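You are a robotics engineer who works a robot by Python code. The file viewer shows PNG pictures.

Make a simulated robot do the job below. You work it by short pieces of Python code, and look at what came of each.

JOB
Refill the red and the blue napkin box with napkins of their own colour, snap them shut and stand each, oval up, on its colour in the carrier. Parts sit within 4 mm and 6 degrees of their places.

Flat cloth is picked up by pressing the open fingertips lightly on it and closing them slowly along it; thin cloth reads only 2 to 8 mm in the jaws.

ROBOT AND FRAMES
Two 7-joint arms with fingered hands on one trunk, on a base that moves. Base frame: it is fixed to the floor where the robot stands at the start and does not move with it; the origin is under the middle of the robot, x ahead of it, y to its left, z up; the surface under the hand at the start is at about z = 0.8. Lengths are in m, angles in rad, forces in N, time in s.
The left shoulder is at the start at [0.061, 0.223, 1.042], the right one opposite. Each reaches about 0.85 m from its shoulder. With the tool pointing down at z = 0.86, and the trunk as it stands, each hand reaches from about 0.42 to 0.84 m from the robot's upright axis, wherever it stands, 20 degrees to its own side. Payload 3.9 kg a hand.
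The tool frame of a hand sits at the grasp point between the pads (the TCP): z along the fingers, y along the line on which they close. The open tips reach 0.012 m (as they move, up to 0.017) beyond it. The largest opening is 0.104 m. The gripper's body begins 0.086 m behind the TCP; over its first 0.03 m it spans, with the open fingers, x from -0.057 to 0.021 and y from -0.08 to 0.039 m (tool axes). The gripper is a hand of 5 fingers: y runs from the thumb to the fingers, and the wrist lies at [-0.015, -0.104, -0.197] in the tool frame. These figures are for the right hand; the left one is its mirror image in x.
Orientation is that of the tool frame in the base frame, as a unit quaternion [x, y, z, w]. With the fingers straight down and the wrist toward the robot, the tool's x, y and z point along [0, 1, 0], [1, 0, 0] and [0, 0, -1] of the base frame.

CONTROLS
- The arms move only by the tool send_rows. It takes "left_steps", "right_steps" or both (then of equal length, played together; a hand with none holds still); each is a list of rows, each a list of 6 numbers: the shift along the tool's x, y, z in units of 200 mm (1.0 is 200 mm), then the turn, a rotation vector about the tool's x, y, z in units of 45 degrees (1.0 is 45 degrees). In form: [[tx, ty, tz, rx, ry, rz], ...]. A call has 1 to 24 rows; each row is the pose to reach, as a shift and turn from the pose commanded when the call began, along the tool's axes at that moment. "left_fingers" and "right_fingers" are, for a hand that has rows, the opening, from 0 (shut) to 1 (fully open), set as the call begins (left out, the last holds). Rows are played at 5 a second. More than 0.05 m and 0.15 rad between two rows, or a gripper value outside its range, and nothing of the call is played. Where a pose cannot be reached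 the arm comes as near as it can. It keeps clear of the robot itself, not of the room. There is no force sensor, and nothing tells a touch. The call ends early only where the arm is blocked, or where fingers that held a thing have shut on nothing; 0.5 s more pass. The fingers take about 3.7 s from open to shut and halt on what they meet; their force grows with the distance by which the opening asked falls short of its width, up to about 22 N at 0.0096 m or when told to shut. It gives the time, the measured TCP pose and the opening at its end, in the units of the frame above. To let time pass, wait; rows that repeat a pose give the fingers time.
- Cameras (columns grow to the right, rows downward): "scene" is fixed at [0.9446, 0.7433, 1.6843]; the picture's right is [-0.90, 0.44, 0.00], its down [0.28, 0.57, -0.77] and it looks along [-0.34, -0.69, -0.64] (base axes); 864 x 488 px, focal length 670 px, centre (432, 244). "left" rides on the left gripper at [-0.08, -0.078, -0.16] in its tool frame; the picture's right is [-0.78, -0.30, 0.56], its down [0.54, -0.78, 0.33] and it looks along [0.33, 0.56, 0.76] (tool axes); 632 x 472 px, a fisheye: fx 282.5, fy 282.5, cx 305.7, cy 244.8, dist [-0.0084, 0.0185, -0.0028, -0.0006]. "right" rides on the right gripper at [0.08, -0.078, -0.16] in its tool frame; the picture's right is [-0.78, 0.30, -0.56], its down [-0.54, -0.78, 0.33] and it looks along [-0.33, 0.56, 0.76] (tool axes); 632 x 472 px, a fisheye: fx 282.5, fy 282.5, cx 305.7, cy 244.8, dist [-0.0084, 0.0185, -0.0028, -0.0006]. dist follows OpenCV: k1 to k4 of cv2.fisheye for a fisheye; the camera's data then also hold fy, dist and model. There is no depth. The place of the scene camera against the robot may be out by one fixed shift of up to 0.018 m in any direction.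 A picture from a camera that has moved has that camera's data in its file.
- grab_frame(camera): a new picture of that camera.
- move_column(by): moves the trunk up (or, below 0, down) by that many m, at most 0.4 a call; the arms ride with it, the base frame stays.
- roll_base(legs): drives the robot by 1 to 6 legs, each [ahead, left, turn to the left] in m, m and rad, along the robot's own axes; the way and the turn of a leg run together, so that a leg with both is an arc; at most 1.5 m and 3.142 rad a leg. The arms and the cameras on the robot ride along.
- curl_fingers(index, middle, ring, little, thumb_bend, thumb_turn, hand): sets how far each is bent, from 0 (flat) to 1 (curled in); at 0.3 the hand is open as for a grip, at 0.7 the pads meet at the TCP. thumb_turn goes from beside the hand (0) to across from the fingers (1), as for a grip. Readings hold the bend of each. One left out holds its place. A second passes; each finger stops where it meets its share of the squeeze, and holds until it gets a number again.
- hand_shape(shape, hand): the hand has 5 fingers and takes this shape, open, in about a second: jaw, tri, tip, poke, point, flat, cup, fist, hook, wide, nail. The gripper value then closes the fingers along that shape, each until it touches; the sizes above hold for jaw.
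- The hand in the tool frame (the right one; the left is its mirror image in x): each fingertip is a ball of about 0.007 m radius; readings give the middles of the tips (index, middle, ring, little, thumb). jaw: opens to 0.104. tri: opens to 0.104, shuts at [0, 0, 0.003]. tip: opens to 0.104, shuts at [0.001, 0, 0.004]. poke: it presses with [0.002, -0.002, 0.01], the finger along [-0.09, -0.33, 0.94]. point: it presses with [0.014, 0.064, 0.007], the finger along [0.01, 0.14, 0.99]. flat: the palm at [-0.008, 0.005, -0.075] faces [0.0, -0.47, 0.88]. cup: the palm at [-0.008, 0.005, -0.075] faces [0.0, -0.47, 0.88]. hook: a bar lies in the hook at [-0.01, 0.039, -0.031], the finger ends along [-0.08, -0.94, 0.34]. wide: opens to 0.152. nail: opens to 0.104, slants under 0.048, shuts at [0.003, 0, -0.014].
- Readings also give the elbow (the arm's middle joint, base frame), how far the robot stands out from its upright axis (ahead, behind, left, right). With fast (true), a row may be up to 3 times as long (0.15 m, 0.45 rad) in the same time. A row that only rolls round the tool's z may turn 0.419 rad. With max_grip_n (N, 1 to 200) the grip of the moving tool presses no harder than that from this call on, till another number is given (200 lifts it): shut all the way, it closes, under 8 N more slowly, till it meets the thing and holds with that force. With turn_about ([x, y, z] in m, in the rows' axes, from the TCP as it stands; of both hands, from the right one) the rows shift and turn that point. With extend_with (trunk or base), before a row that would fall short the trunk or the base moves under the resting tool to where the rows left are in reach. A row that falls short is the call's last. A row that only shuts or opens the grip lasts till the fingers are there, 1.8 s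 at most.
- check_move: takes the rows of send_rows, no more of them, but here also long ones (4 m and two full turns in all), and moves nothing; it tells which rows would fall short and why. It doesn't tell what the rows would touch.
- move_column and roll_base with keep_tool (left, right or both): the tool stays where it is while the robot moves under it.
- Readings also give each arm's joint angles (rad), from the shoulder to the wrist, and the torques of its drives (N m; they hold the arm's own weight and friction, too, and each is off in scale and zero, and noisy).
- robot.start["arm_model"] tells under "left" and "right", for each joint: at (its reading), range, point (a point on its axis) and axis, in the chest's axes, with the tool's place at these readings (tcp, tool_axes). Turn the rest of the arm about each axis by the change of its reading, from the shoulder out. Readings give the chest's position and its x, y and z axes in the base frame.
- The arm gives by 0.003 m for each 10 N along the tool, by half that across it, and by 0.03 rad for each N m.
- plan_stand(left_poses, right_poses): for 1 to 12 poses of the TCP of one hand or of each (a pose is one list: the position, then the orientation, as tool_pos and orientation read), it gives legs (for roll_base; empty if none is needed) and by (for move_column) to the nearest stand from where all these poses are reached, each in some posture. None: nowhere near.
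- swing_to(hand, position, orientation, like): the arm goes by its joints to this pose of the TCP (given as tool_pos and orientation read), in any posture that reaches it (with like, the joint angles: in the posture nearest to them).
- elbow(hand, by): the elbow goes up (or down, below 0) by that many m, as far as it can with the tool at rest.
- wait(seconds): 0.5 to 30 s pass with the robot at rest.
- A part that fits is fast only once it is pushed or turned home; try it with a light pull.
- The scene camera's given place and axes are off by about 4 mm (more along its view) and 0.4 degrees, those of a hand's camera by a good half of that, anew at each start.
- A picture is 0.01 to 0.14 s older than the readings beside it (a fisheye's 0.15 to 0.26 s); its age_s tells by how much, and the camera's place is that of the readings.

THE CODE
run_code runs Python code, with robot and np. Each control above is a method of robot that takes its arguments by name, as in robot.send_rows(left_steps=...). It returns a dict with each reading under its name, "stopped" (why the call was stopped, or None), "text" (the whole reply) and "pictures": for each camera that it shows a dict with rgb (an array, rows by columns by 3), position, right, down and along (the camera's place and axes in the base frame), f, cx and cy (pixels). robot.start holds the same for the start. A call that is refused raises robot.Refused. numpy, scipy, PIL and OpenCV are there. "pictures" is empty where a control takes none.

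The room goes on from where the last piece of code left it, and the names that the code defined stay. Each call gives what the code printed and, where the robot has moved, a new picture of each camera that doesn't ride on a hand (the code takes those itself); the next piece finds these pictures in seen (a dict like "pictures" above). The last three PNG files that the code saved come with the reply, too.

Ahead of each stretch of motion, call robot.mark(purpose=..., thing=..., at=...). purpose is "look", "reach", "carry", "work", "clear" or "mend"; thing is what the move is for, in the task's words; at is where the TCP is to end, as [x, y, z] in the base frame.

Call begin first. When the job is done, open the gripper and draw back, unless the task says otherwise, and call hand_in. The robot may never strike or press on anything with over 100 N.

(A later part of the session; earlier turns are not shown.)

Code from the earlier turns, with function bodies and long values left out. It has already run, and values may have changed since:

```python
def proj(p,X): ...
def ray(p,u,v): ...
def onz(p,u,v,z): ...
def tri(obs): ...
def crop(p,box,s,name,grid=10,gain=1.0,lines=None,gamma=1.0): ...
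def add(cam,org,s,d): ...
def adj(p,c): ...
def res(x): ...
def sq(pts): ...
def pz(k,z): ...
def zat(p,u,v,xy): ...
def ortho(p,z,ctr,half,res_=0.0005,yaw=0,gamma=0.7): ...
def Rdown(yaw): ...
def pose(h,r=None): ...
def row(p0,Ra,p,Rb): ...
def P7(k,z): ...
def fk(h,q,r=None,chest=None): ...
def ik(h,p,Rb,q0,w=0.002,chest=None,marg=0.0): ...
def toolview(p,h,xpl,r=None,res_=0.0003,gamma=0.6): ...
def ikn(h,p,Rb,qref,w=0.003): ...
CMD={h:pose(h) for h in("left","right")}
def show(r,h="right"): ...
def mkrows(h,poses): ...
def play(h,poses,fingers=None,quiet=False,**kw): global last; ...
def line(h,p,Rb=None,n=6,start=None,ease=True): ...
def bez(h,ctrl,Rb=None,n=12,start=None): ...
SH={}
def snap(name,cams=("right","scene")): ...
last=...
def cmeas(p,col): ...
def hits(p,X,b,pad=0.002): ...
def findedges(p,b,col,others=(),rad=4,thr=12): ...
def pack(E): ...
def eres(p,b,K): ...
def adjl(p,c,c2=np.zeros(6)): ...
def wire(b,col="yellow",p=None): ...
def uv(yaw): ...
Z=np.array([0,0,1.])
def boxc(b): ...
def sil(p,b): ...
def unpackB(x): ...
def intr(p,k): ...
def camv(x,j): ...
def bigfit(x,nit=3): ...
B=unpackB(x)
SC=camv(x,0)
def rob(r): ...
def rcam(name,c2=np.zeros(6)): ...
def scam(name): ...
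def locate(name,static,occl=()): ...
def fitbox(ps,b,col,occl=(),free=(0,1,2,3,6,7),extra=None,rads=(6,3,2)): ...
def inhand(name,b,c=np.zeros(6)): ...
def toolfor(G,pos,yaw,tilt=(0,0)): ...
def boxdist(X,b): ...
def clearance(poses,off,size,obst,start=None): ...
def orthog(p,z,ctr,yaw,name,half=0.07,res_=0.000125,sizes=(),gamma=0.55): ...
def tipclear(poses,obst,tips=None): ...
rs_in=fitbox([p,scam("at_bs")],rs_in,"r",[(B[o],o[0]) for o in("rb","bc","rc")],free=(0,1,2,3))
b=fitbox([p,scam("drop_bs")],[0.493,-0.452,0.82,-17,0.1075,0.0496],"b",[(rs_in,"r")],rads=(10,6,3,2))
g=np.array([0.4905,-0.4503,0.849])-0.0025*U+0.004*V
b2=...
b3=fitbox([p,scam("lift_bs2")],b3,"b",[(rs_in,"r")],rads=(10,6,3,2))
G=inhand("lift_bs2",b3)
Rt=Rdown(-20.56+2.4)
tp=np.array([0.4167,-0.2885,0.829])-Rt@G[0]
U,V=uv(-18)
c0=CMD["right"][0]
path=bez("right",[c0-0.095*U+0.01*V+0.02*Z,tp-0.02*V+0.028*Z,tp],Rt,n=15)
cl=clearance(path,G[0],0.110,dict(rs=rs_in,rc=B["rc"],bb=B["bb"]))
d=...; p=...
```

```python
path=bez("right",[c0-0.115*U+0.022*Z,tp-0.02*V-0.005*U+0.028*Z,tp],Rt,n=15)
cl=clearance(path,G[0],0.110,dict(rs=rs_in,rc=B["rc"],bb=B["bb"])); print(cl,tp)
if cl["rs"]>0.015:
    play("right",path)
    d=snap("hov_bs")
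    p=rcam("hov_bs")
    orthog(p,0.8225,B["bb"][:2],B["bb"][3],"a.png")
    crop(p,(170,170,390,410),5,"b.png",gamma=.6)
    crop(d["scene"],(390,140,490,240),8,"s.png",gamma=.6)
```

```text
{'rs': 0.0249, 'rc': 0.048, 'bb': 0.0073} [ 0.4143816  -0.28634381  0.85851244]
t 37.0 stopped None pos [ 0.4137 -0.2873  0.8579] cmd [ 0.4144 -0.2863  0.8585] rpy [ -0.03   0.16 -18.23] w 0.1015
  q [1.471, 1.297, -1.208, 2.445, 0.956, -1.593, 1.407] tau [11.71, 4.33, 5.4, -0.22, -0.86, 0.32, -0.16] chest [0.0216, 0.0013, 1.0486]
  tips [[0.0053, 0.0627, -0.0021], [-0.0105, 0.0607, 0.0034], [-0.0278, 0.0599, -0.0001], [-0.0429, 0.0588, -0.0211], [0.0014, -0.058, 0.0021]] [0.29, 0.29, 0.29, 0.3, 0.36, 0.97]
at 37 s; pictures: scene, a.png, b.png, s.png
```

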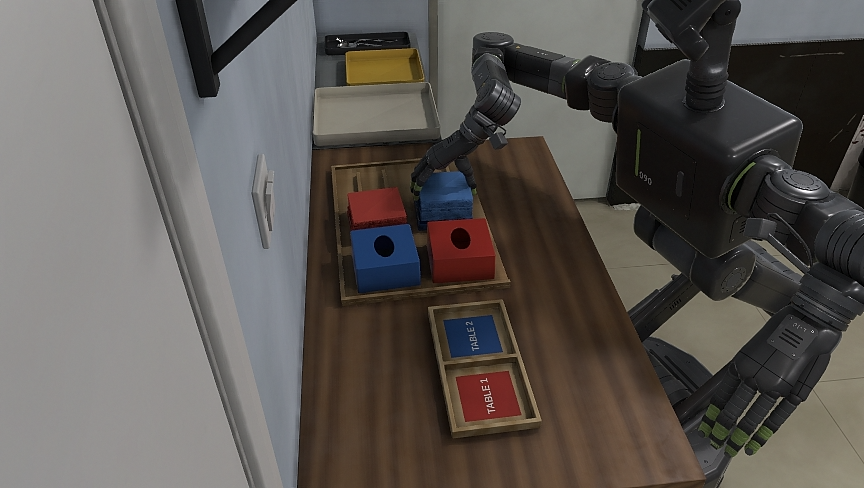

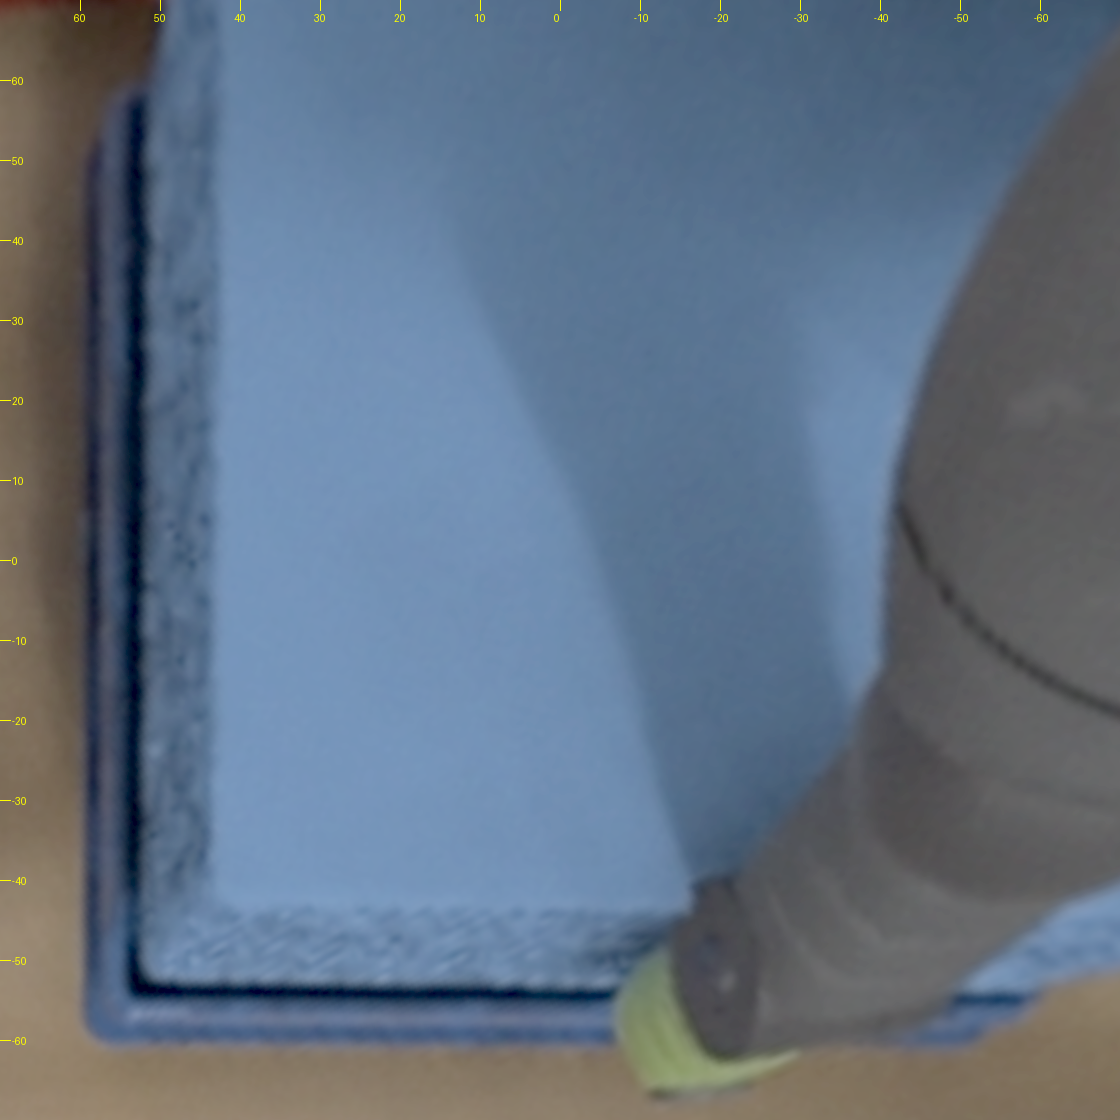

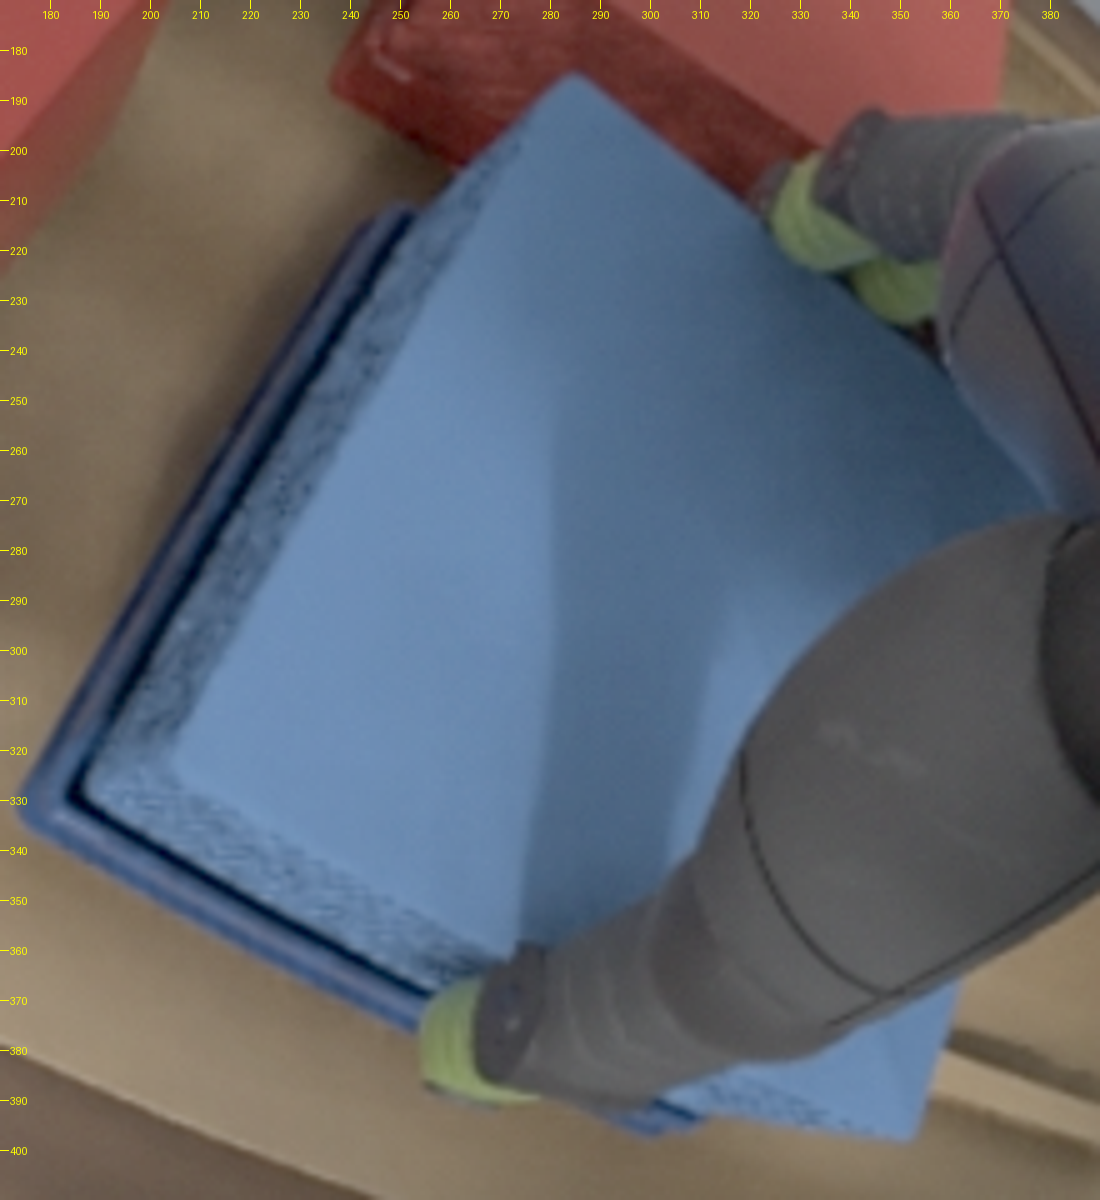

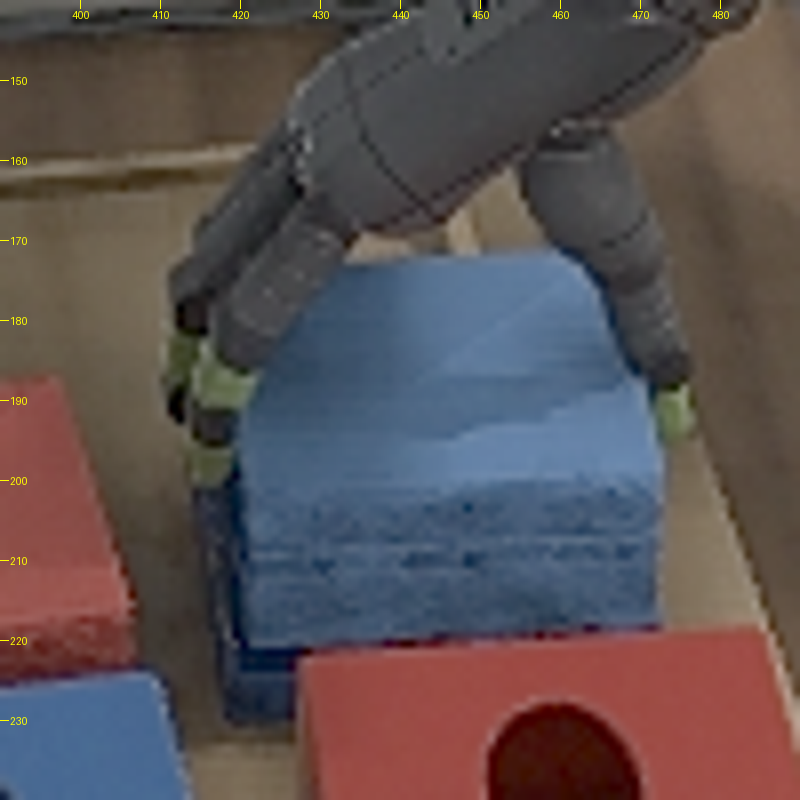

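```python
U,V=uv(-20.5)
c0=CMD["right"][0]; c1=c0+0.0004*U-0.0007*V
path=line("right",c1-0.004*Z,Rdown(-17.85),n=1)
path+=line("right",c1-0.0187*Z,n=4,start=path[-1])
play("right",path)
d=snap("in_bs"); p=rcam("in_bs")
orthog(p,0.8225,B["bb"][:2],B["bb"][3],"a.png")
crop(p,(170,170,390,410),5,"b.png",gamma=.6)
crop(d["scene"],(390,140,490,240),8,"s.png",gamma=.6)
```

```text
t 38.4 stopped None pos [ 0.4151 -0.2875  0.84  ] cmd [ 0.4145 -0.2871  0.8398] rpy [ -0.12   0.23 -17.66] w 0.1005
  q [1.424, 1.302, -1.232, 2.44, 0.901, -1.55, 1.41] tau [9.56, 4.67, 3.88, 0.04, -0.55, 0.29, -0.15] chest [0.0212, 0.0014, 1.0487]
  tips [[0.0071, 0.0638, -0.001], [-0.0105, 0.0607, 0.0034], [-0.027, 0.0599, -0.0007], [-0.0429, 0.0588, -0.0211], [0.0012, -0.0586, 0.001]] [0.29, 0.29, 0.29, 0.3, 0.36, 0.97]
at 38 s; pictures: scene, a.png, b.png, s.png
```

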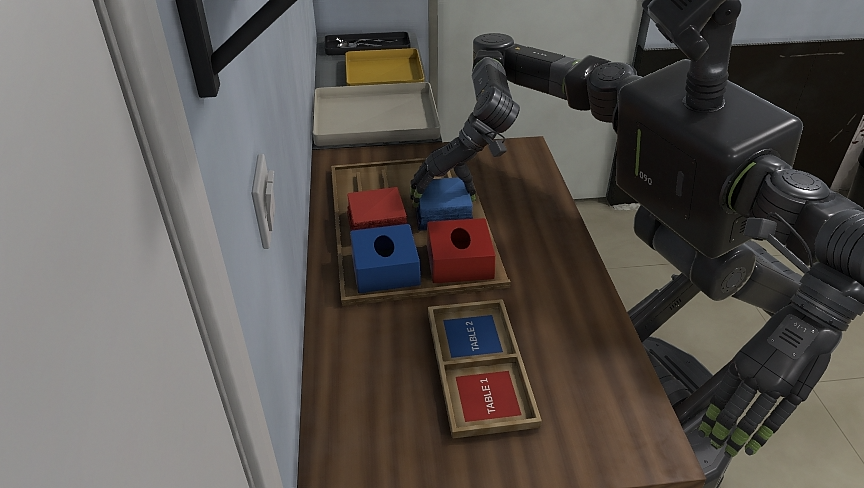

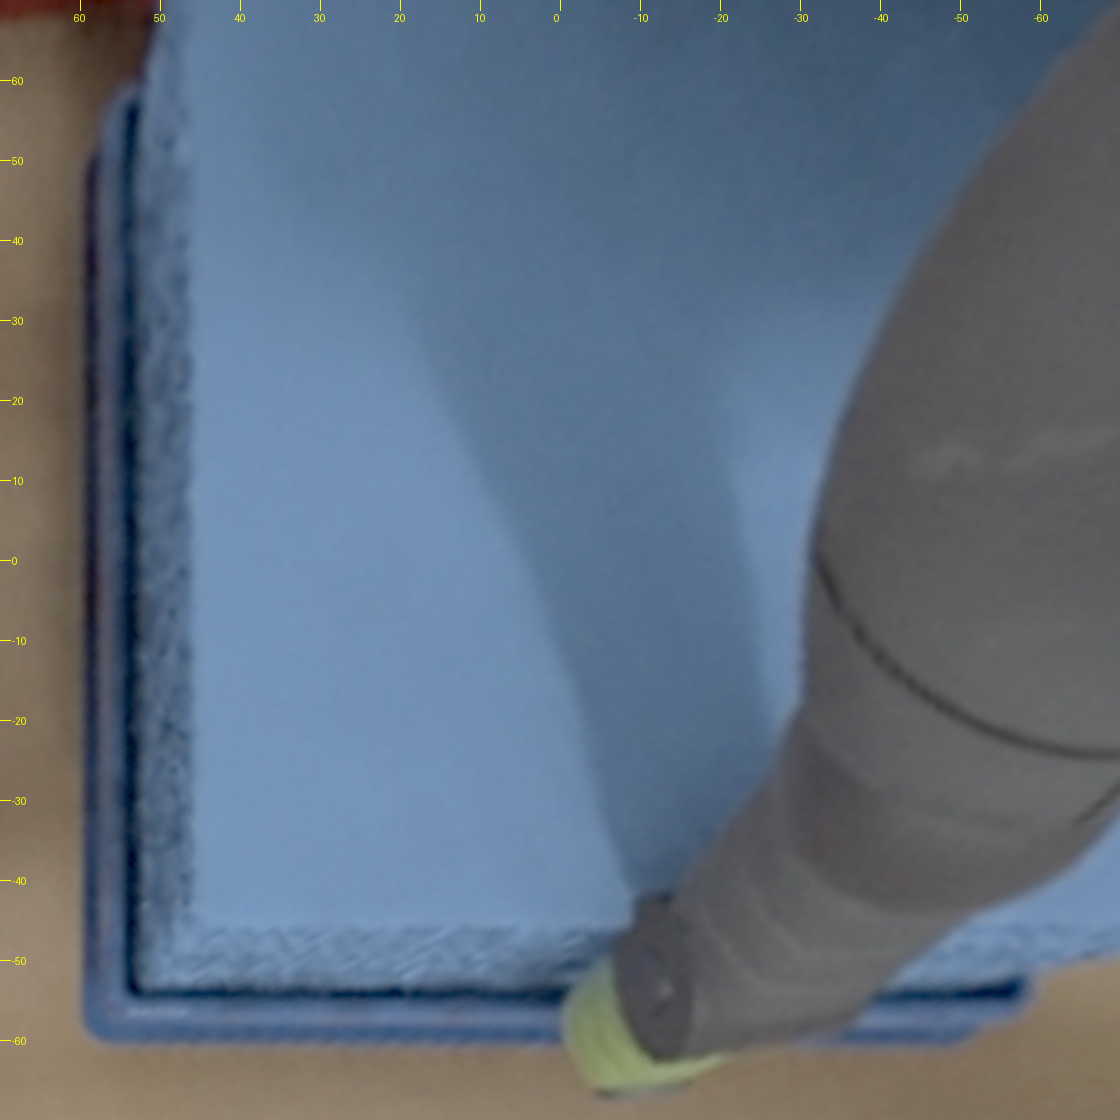

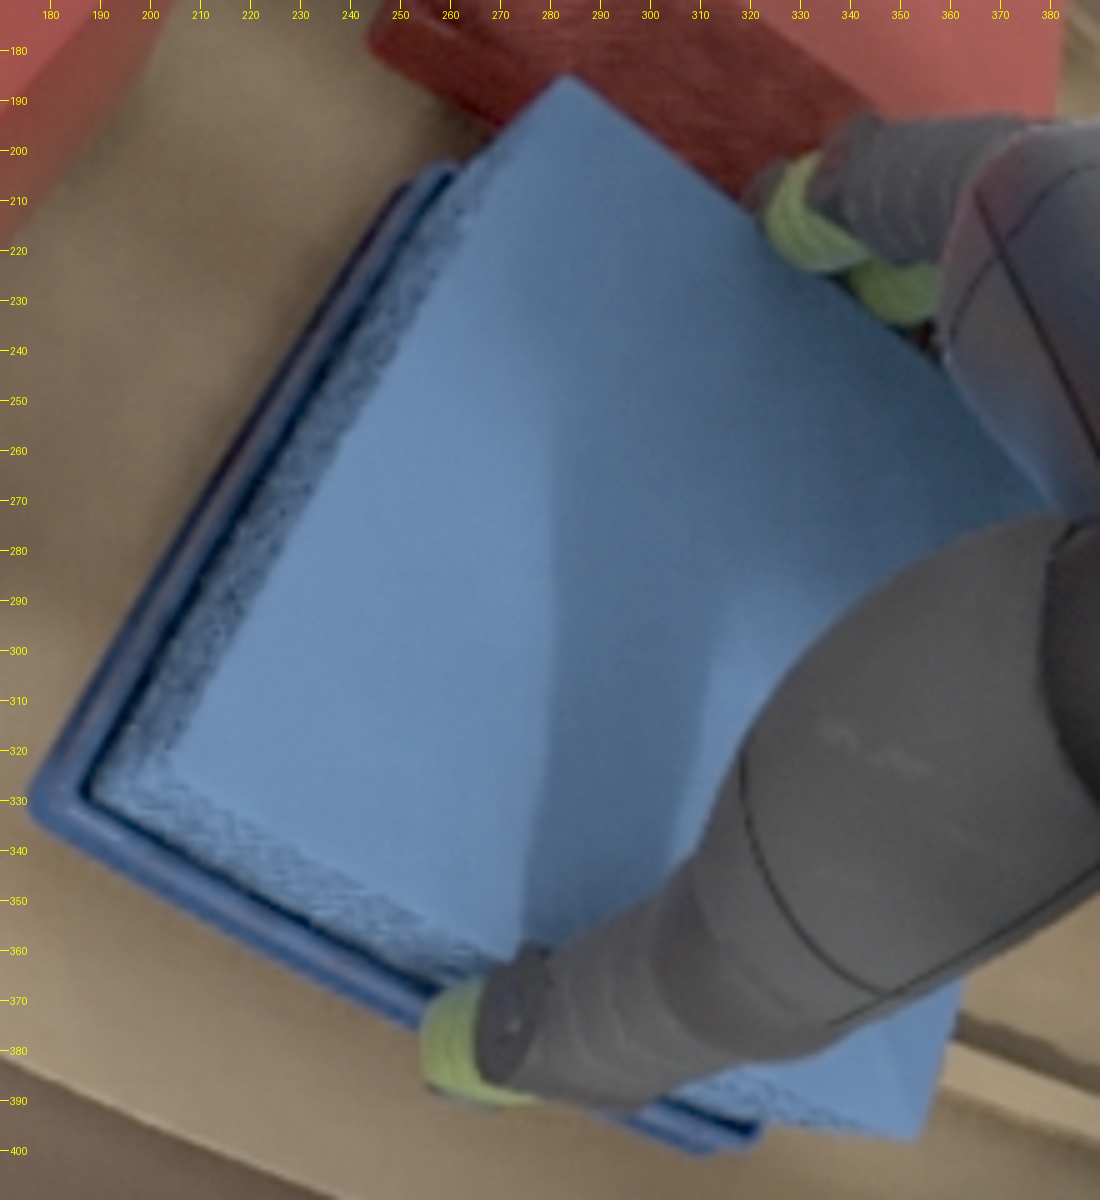

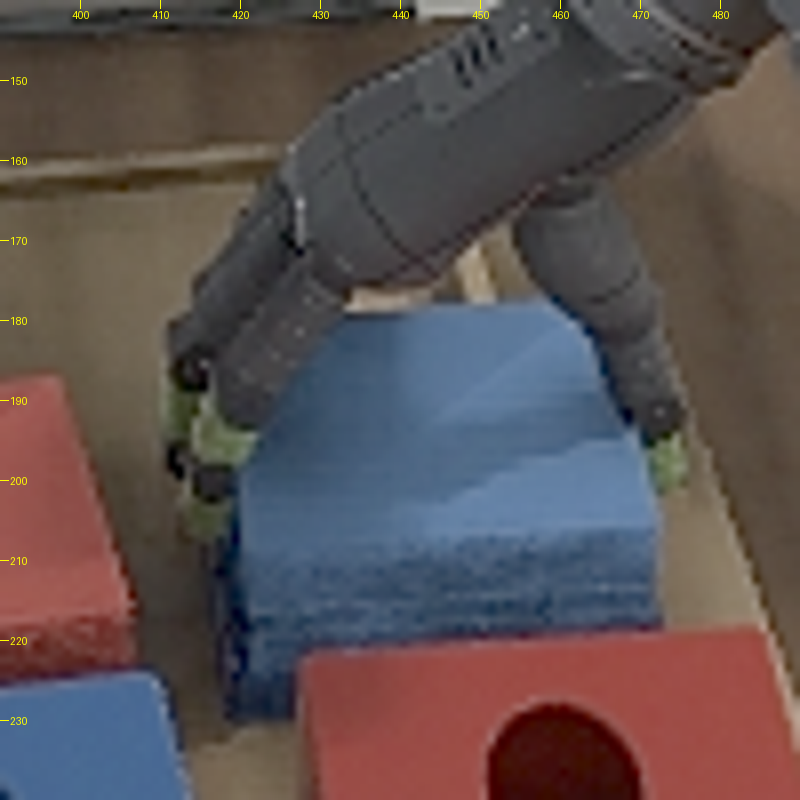

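```python
robot.mark(purpose="clear",thing="blue napkins",at=list(CMD["right"][0]))
play("right",[CMD["right"]],fingers=0.83)
d=snap("rel_bs")
bs_in=[0.4167,-0.2891,0.8105,-20.5,0.1075,0.0496]
U,V=uv(-20.5); c0=CMD["right"][0]
g=np.array([0.4614,-0.1305,0.845])-0.002*U+0.004*V
robot.mark(purpose="reach",thing="red napkin box cover",at=list(g))
path=bez("right",[[c0[0],c0[1],0.912],[g[0],g[1],0.912],[g[0],g[1],0.882]],Rdown(-18.3),n=12)
print(tipclear(path,dict(rs=rs_in,bs=bs_in,rc=B["rc"],bc=B["bc"])))
play("right",path,fingers=0.87)
d=snap("pre_rc"); p=rcam("pre_rc")
b=fitbox([p],B["rc"],"r",[],free=(0,1,2,3)); print(inhand("pre_rc",b))
fitbox([p],B["bc"],"b",[(b,"r")],free=(0,1,2,3))
crop(p,(0,0,632,472),2,"b.png",grid=0,gamma=.6,lines=wire(b,p=p))
crop(scam("pre_rc"),(335,140,515,300),6,"s.png",gamma=.6,lines=wire(bs_in,p=SC))
crop(rcam("rel_bs"),(170,170,390,410),5,"a.png",gamma=.6)
```

```text
t 40.0 stopped None pos [ 0.4147 -0.2874  0.8405] cmd [ 0.4145 -0.2871  0.8398] rpy [ -0.12   0.23 -17.66] w 0.1312
  q [1.421, 1.304, -1.236, 2.442, 0.894, -1.548, 1.412] tau [11.73, 4.73, 5.01, 0.44, -0.79, 0.2, -0.16] chest [0.0215, 0.0013, 1.0486]
  tips [[0.0063, 0.0753, -0.0081], [-0.0109, 0.0708, -0.0028], [-0.0281, 0.0714, -0.0067], [-0.0425, 0.0669, -0.0273], [-0.0003, -0.0714, -0.0056]] [0.21, 0.24, 0.22, 0.16, 0.01, 1.0]
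{'rs': 0.0131, 'bs': 0.0072, 'rc': 0.0134, 'bc': 0.0206}
t 42.8 stopped None pos [ 0.4635 -0.1262  0.8823] cmd [ 0.4609 -0.1261  0.882 ] rpy [ -0.14   0.39 -18.23] w 0.1316
  q [1.836, 0.667, -1.529, 2.206, 1.058, -1.773, 1.784] tau [18.75, -0.52, 5.35, -0.12, -0.81, -0.17, -0.09] chest [0.0231, 0.0023, 1.0496]
  tips [[0.006, 0.0732, -0.0054], [-0.0109, 0.0723, -0.0046], [-0.0276, 0.0736, -0.0089], [-0.0436, 0.0683, -0.0287], [-0.0006, -0.0749, -0.0062]] [0.22, 0.22, 0.2, 0.13, 0.0, 1.0]
box [  0.4596  -0.1279   0.8066 -20.6743   0.1171   0.0594   0.       0.    ] n [80] rms [0.13] sd [0.0001 0.0001 0.0003 0.1533]
(array([-0.00266771, -0.00263168,  0.07574536]), array([[-0.0426261 ,  0.99908792, -0.00251724],
       [ 0.99906899,  0.04260826, -0.00675932],
       [-0.0066459 , -0.00280302, -0.99997399]]))
box [  0.6009  -0.1722   0.806  -15.774    0.1171   0.0594   0.       0.    ] n [31] rms [0.23] sd [0.0005 0.0003 0.0008 0.3038]
at 43 s; pictures: scene, b.png, s.png, a.png
```

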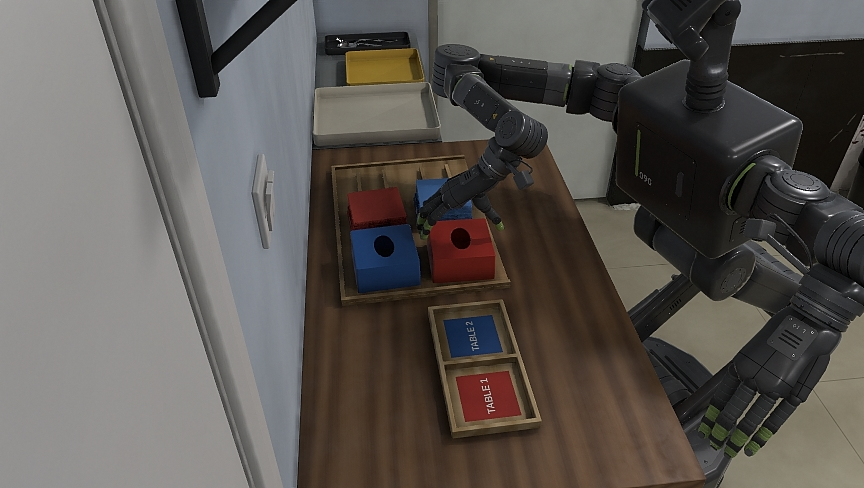

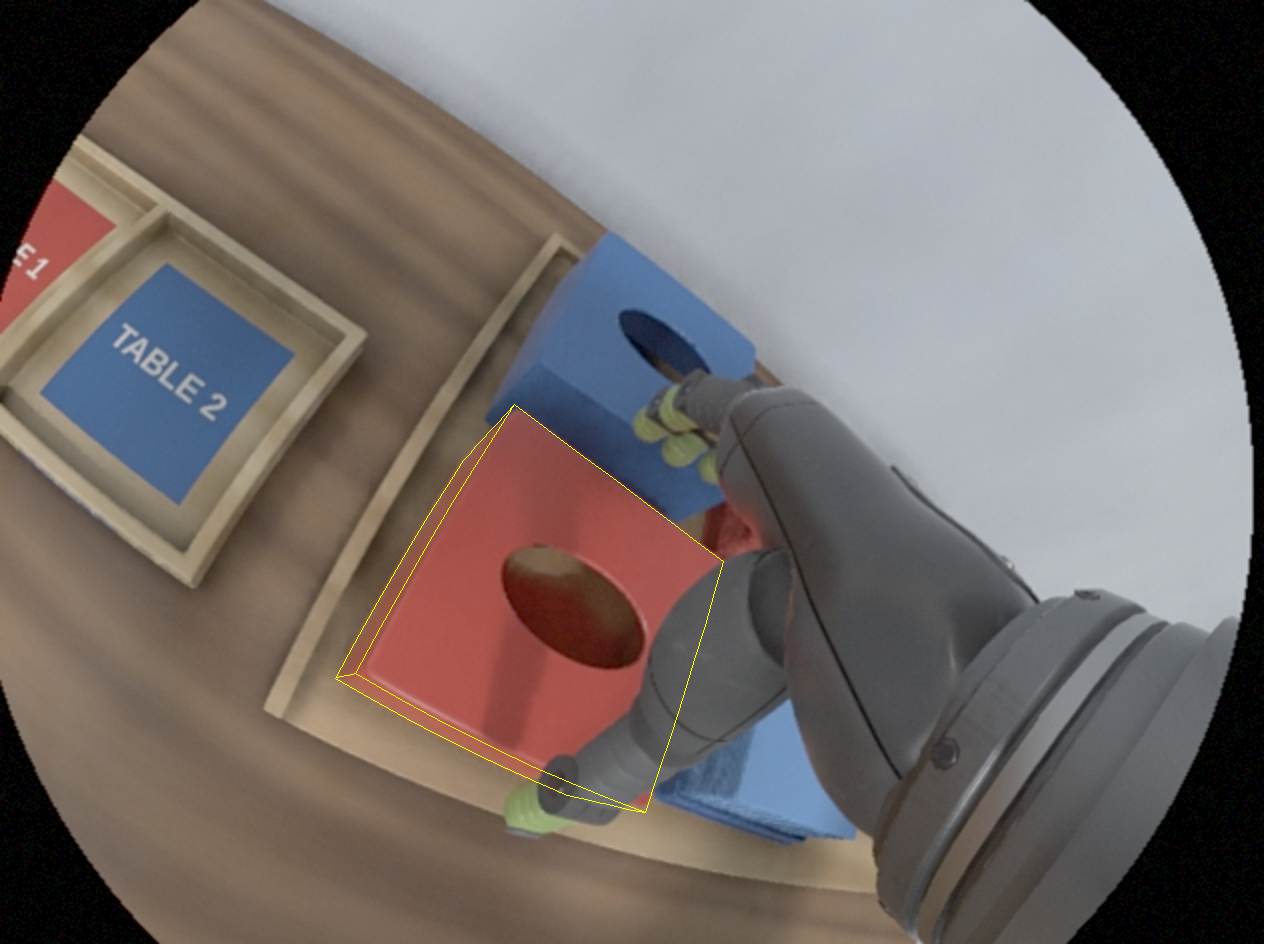

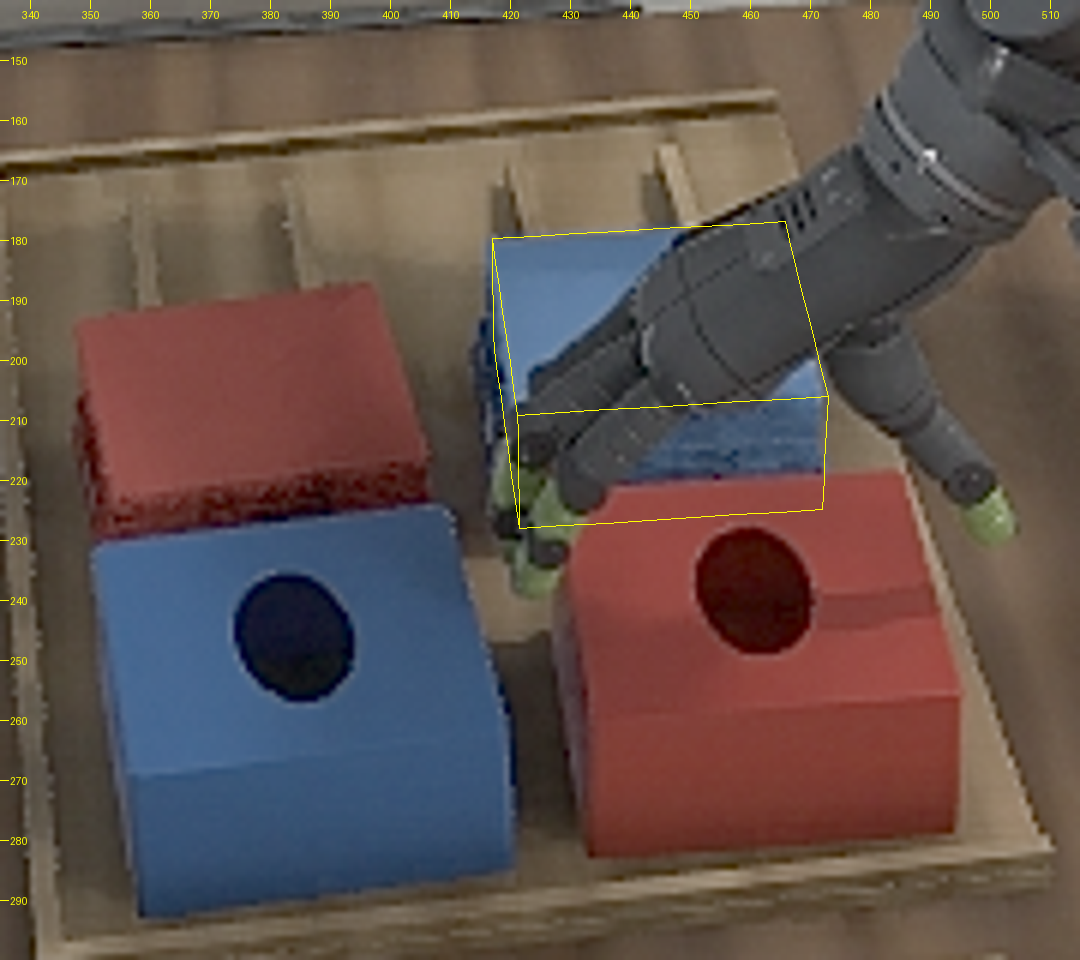

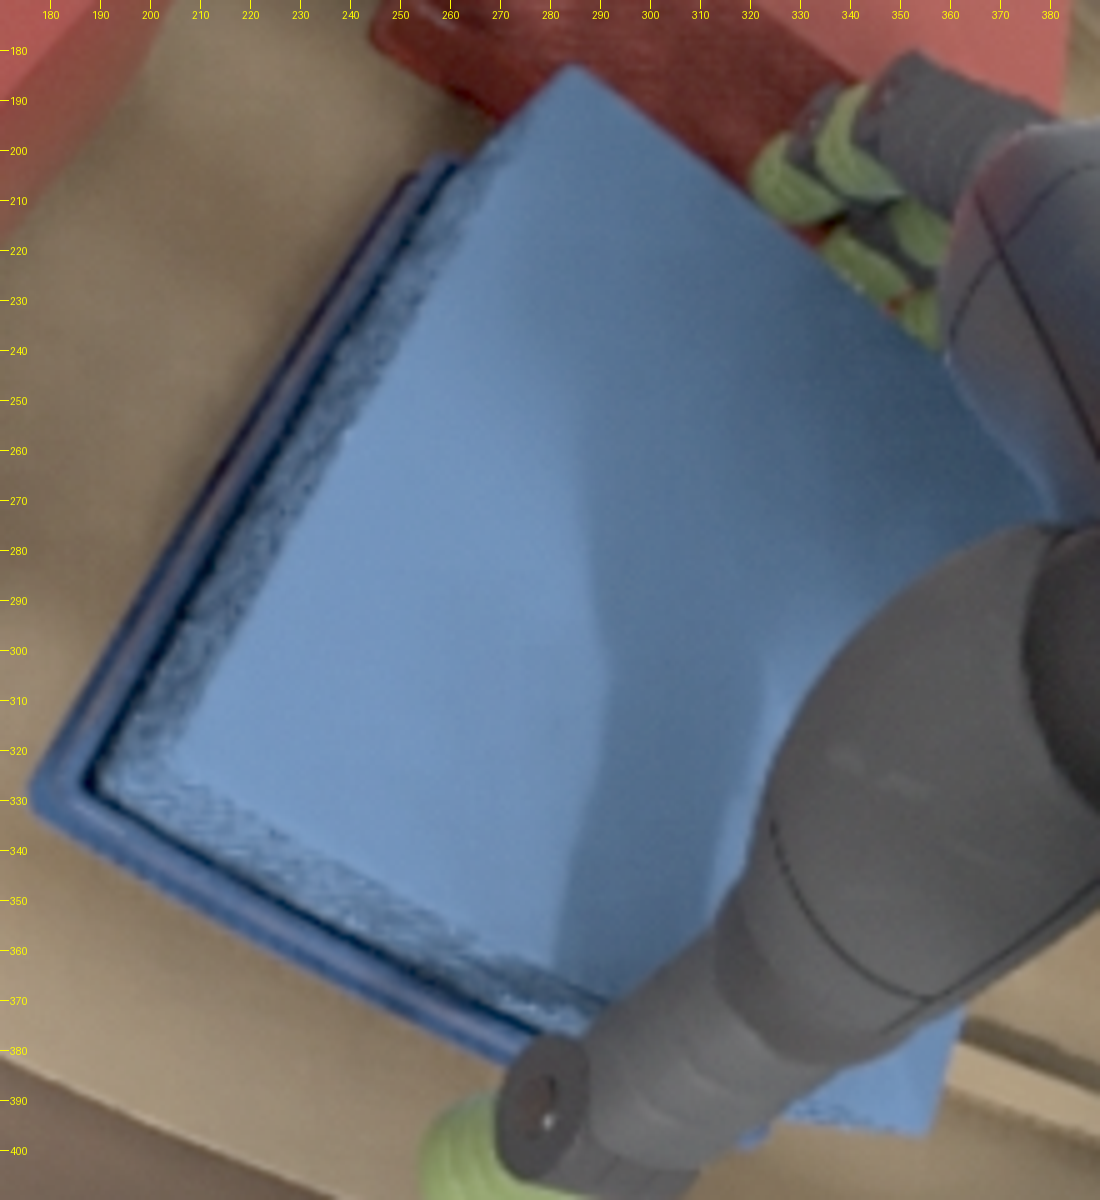

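```python
g=g-0.0032*U+0.0008*V; g[2]=0.8445
play("right",bez("right",[[g[0],g[1],0.872],g],n=6))
d=snap("at_rc"); p=rcam("at_rc")
b=fitbox([p],b,"r",[],free=(0,1,2,3)); print(inhand("at_rc",b))
crop(p,(130,140,420,440),4,"b.png",gamma=.6,lines=wire(b,p=p))
crop(scam("at_rc"),(395,180,515,300),8,"s.png",gamma=.6)
crop(rcam("hov_rs"),(0,70,260,330),4,"a.png",gamma=.6)
```

```text
t 44.4 stopped None pos [ 0.4604 -0.1239  0.8439] cmd [ 0.4582 -0.1242  0.8445] rpy [ -0.12   0.23 -18.23] w 0.1313
  q [1.758, 0.665, -1.581, 2.222, 0.955, -1.745, 1.82] tau [19.09, -0.45, 5.22, 0.08, -0.62, -0.12, -0.1] chest [0.0229, 0.0024, 1.0496]
  tips [[0.0055, 0.0743, -0.0056], [-0.0109, 0.0723, -0.0046], [-0.0276, 0.0736, -0.0089], [-0.0436, 0.0683, -0.0287], [-0.0006, -0.0749, -0.0062]] [0.21, 0.22, 0.2, 0.13, 0.0, 1.0]
box [  0.4579  -0.1288   0.8074 -20.3394   0.1171   0.0594   0.       0.    ] n [84] rms [0.28] sd [0.0001 0.0001 0.0002 0.1305]
(array([-0.00537304, -0.00067924,  0.03651095]), array([[-0.036781  ,  0.99932121, -0.00206903],
       [ 0.99931579,  0.03677259, -0.00396598],
       [-0.0038872 , -0.00221349, -0.99999   ]]))
at 44 s; pictures: scene, b.png, s.png, a.png
```

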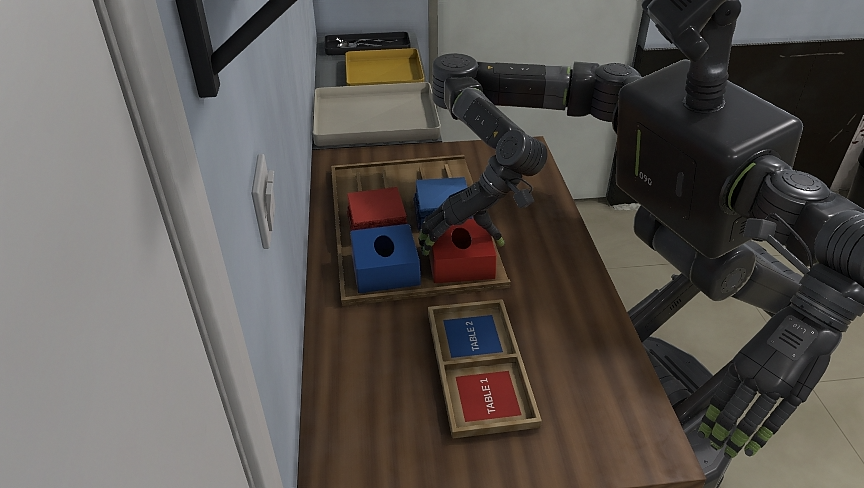

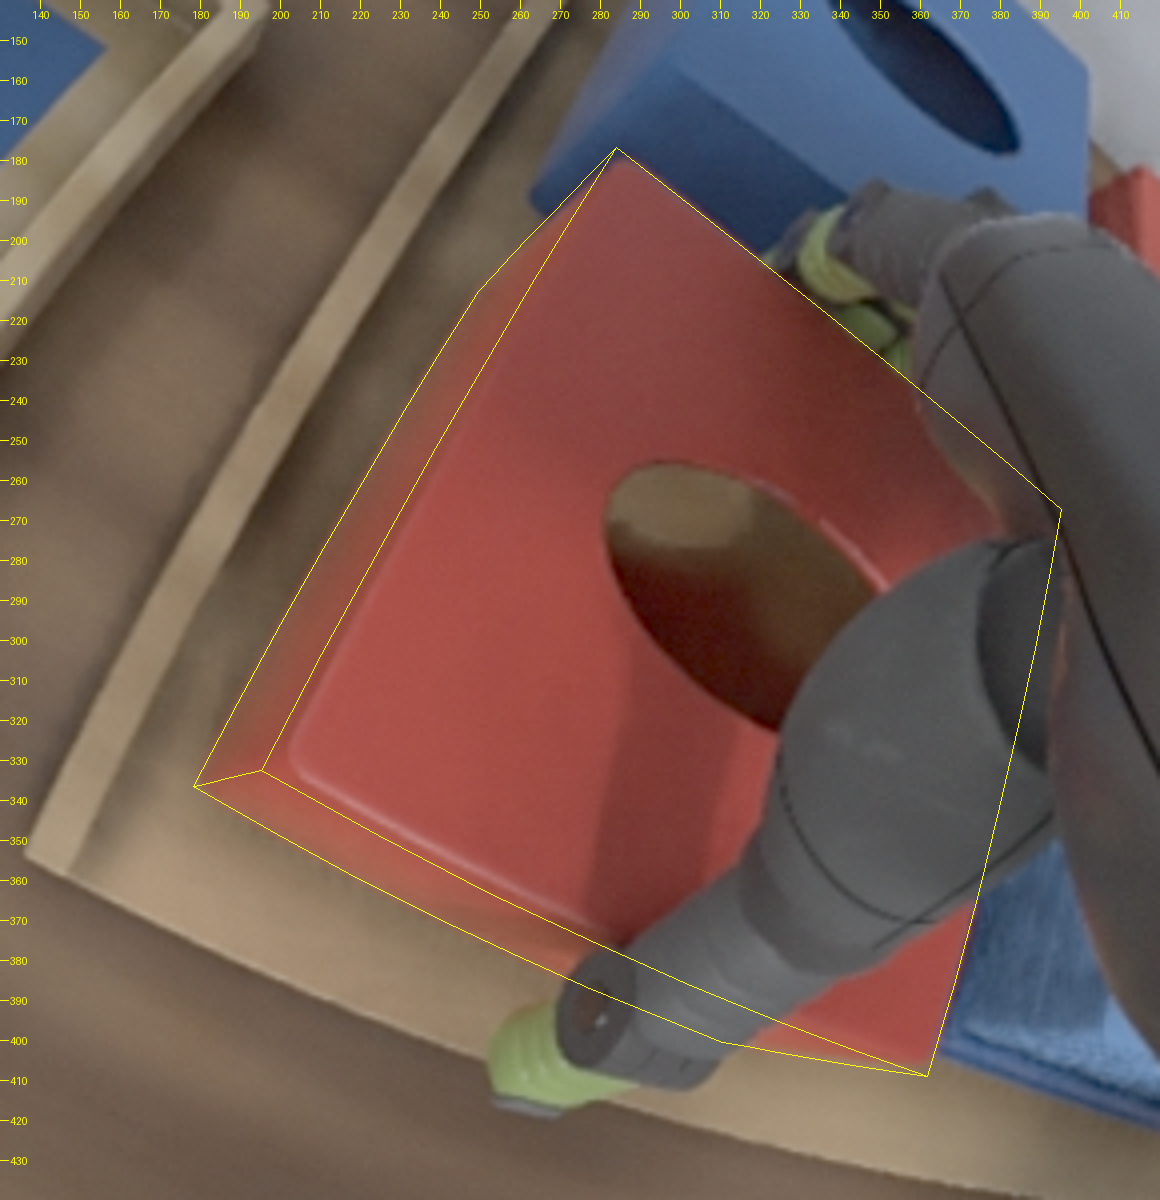

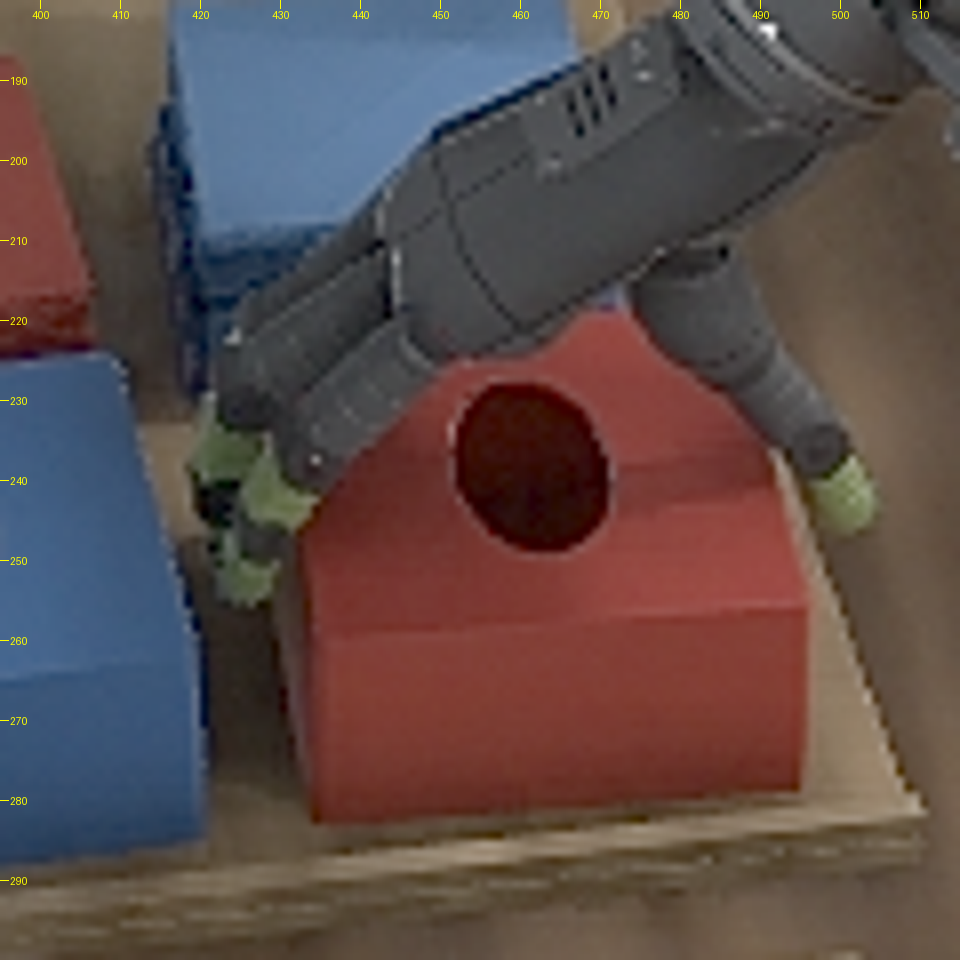

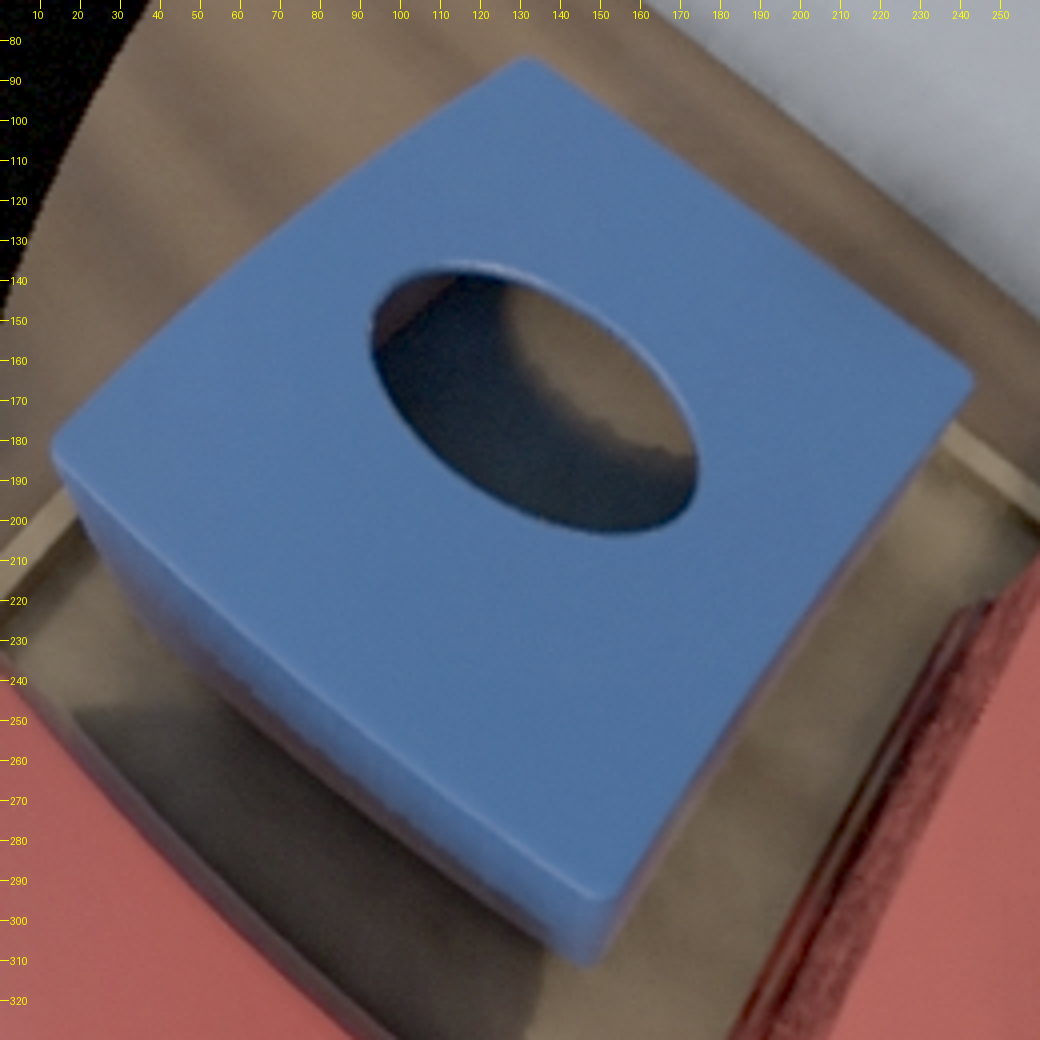

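```python
play("right",[CMD["right"]],fingers=0.0,max_grip_n=18)
d=snap("grip_rc"); p=rcam("grip_rc")
b=fitbox([p],b,"r",[]); G=inhand("grip_rc",b); print(G)
crop(p,(130,140,420,440),4,"a.png",gamma=.6,lines=wire(b,p=p))
if 0.108<last["right_width"]<0.128 and abs(b[6])<4 and abs(b[7])<4:
    robot.mark(purpose="carry",thing="red napkin box cover",at=[0.559,-0.310,0.85])
    play("right",line("right",CMD["right"][0]+0.022*Z,n=4))
    d=snap("lift_rc"); p=rcam("lift_rc"); b[2]+=0.021
    b=fitbox([p],b,"r",[],rads=(10,6,3,2)); G=inhand("lift_rc",b); print(G)
    crop(p,(130,140,420,440),4,"b.png",gamma=.6)
crop(d["scene"],(395,180,515,300),8,"s.png",gamma=.6)
```

```text
t 46.0 stopped None pos [ 0.4597 -0.1251  0.8463] cmd [ 0.4582 -0.1242  0.8445] rpy [ -0.39  -0.14 -17.98] w 0.1207
  q [1.761, 0.665, -1.58, 2.224, 0.955, -1.747, 1.815] tau [16.71, 0.53, 4.26, 0.08, -0.06, 0.08, -0.07] chest [0.0226, 0.0022, 1.0499]
  tips [[0.0062, 0.0671, -0.0029], [-0.011, 0.0632, 0.0021], [-0.0283, 0.0624, -0.0015], [-0.0422, 0.0591, -0.0206], [0.0001, -0.0667, -0.0026]] [0.26, 0.28, 0.28, 0.27, 0.03, 0.97]
box [  0.4553  -0.1266   0.8081 -21.5491   0.1171   0.0594   2.0809   2.3489] n [87] rms [0.16] sd [0.0001 0.0001 0.0002 0.1555 0.3448 0.3761]
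(array([-0.00256016, -0.0037949 ,  0.03822183]), array([[-0.06193125,  0.9970409 , -0.0455409 ],
       [ 0.99711455,  0.06381375,  0.0411141 ],
       [ 0.04389858, -0.04286325, -0.99811605]]))
t 47.3 stopped None pos [ 0.4591 -0.1258  0.8664] cmd [ 0.4582 -0.1242  0.8665] rpy [ -0.05   0.32 -18.23] w 0.1179
  q [1.794, 0.667, -1.538, 2.22, 1.012, -1.772, 1.798] tau [19.37, -1.02, 5.49, -0.45, -0.8, -0.13, -0.15] chest [0.023, 0.0021, 1.0498]
  tips [[0.0061, 0.0654, -0.003], [-0.011, 0.0632, 0.0021], [-0.0269, 0.0623, -0.0003], [-0.0439, 0.0586, -0.0204], [0.0016, -0.0653, -0.0017]] [0.27, 0.28, 0.28, 0.28, 0.15, 0.96]
box [  0.4556  -0.1266   0.8266 -23.1376   0.1171   0.0594   2.7923   2.5354] n [88] rms [0.15] sd [0.0001 0.0001 0.0002 0.1458 0.3401 0.3609]
(array([-0.00183327, -0.00287357,  0.03980441]), array([[-0.08539663,  0.99492514, -0.05321082],
       [ 0.99559315,  0.08728739,  0.03428112],
       [ 0.03875178, -0.05004884, -0.9979947 ]]))
at 47 s; pictures: scene, a.png, b.png, s.png
```

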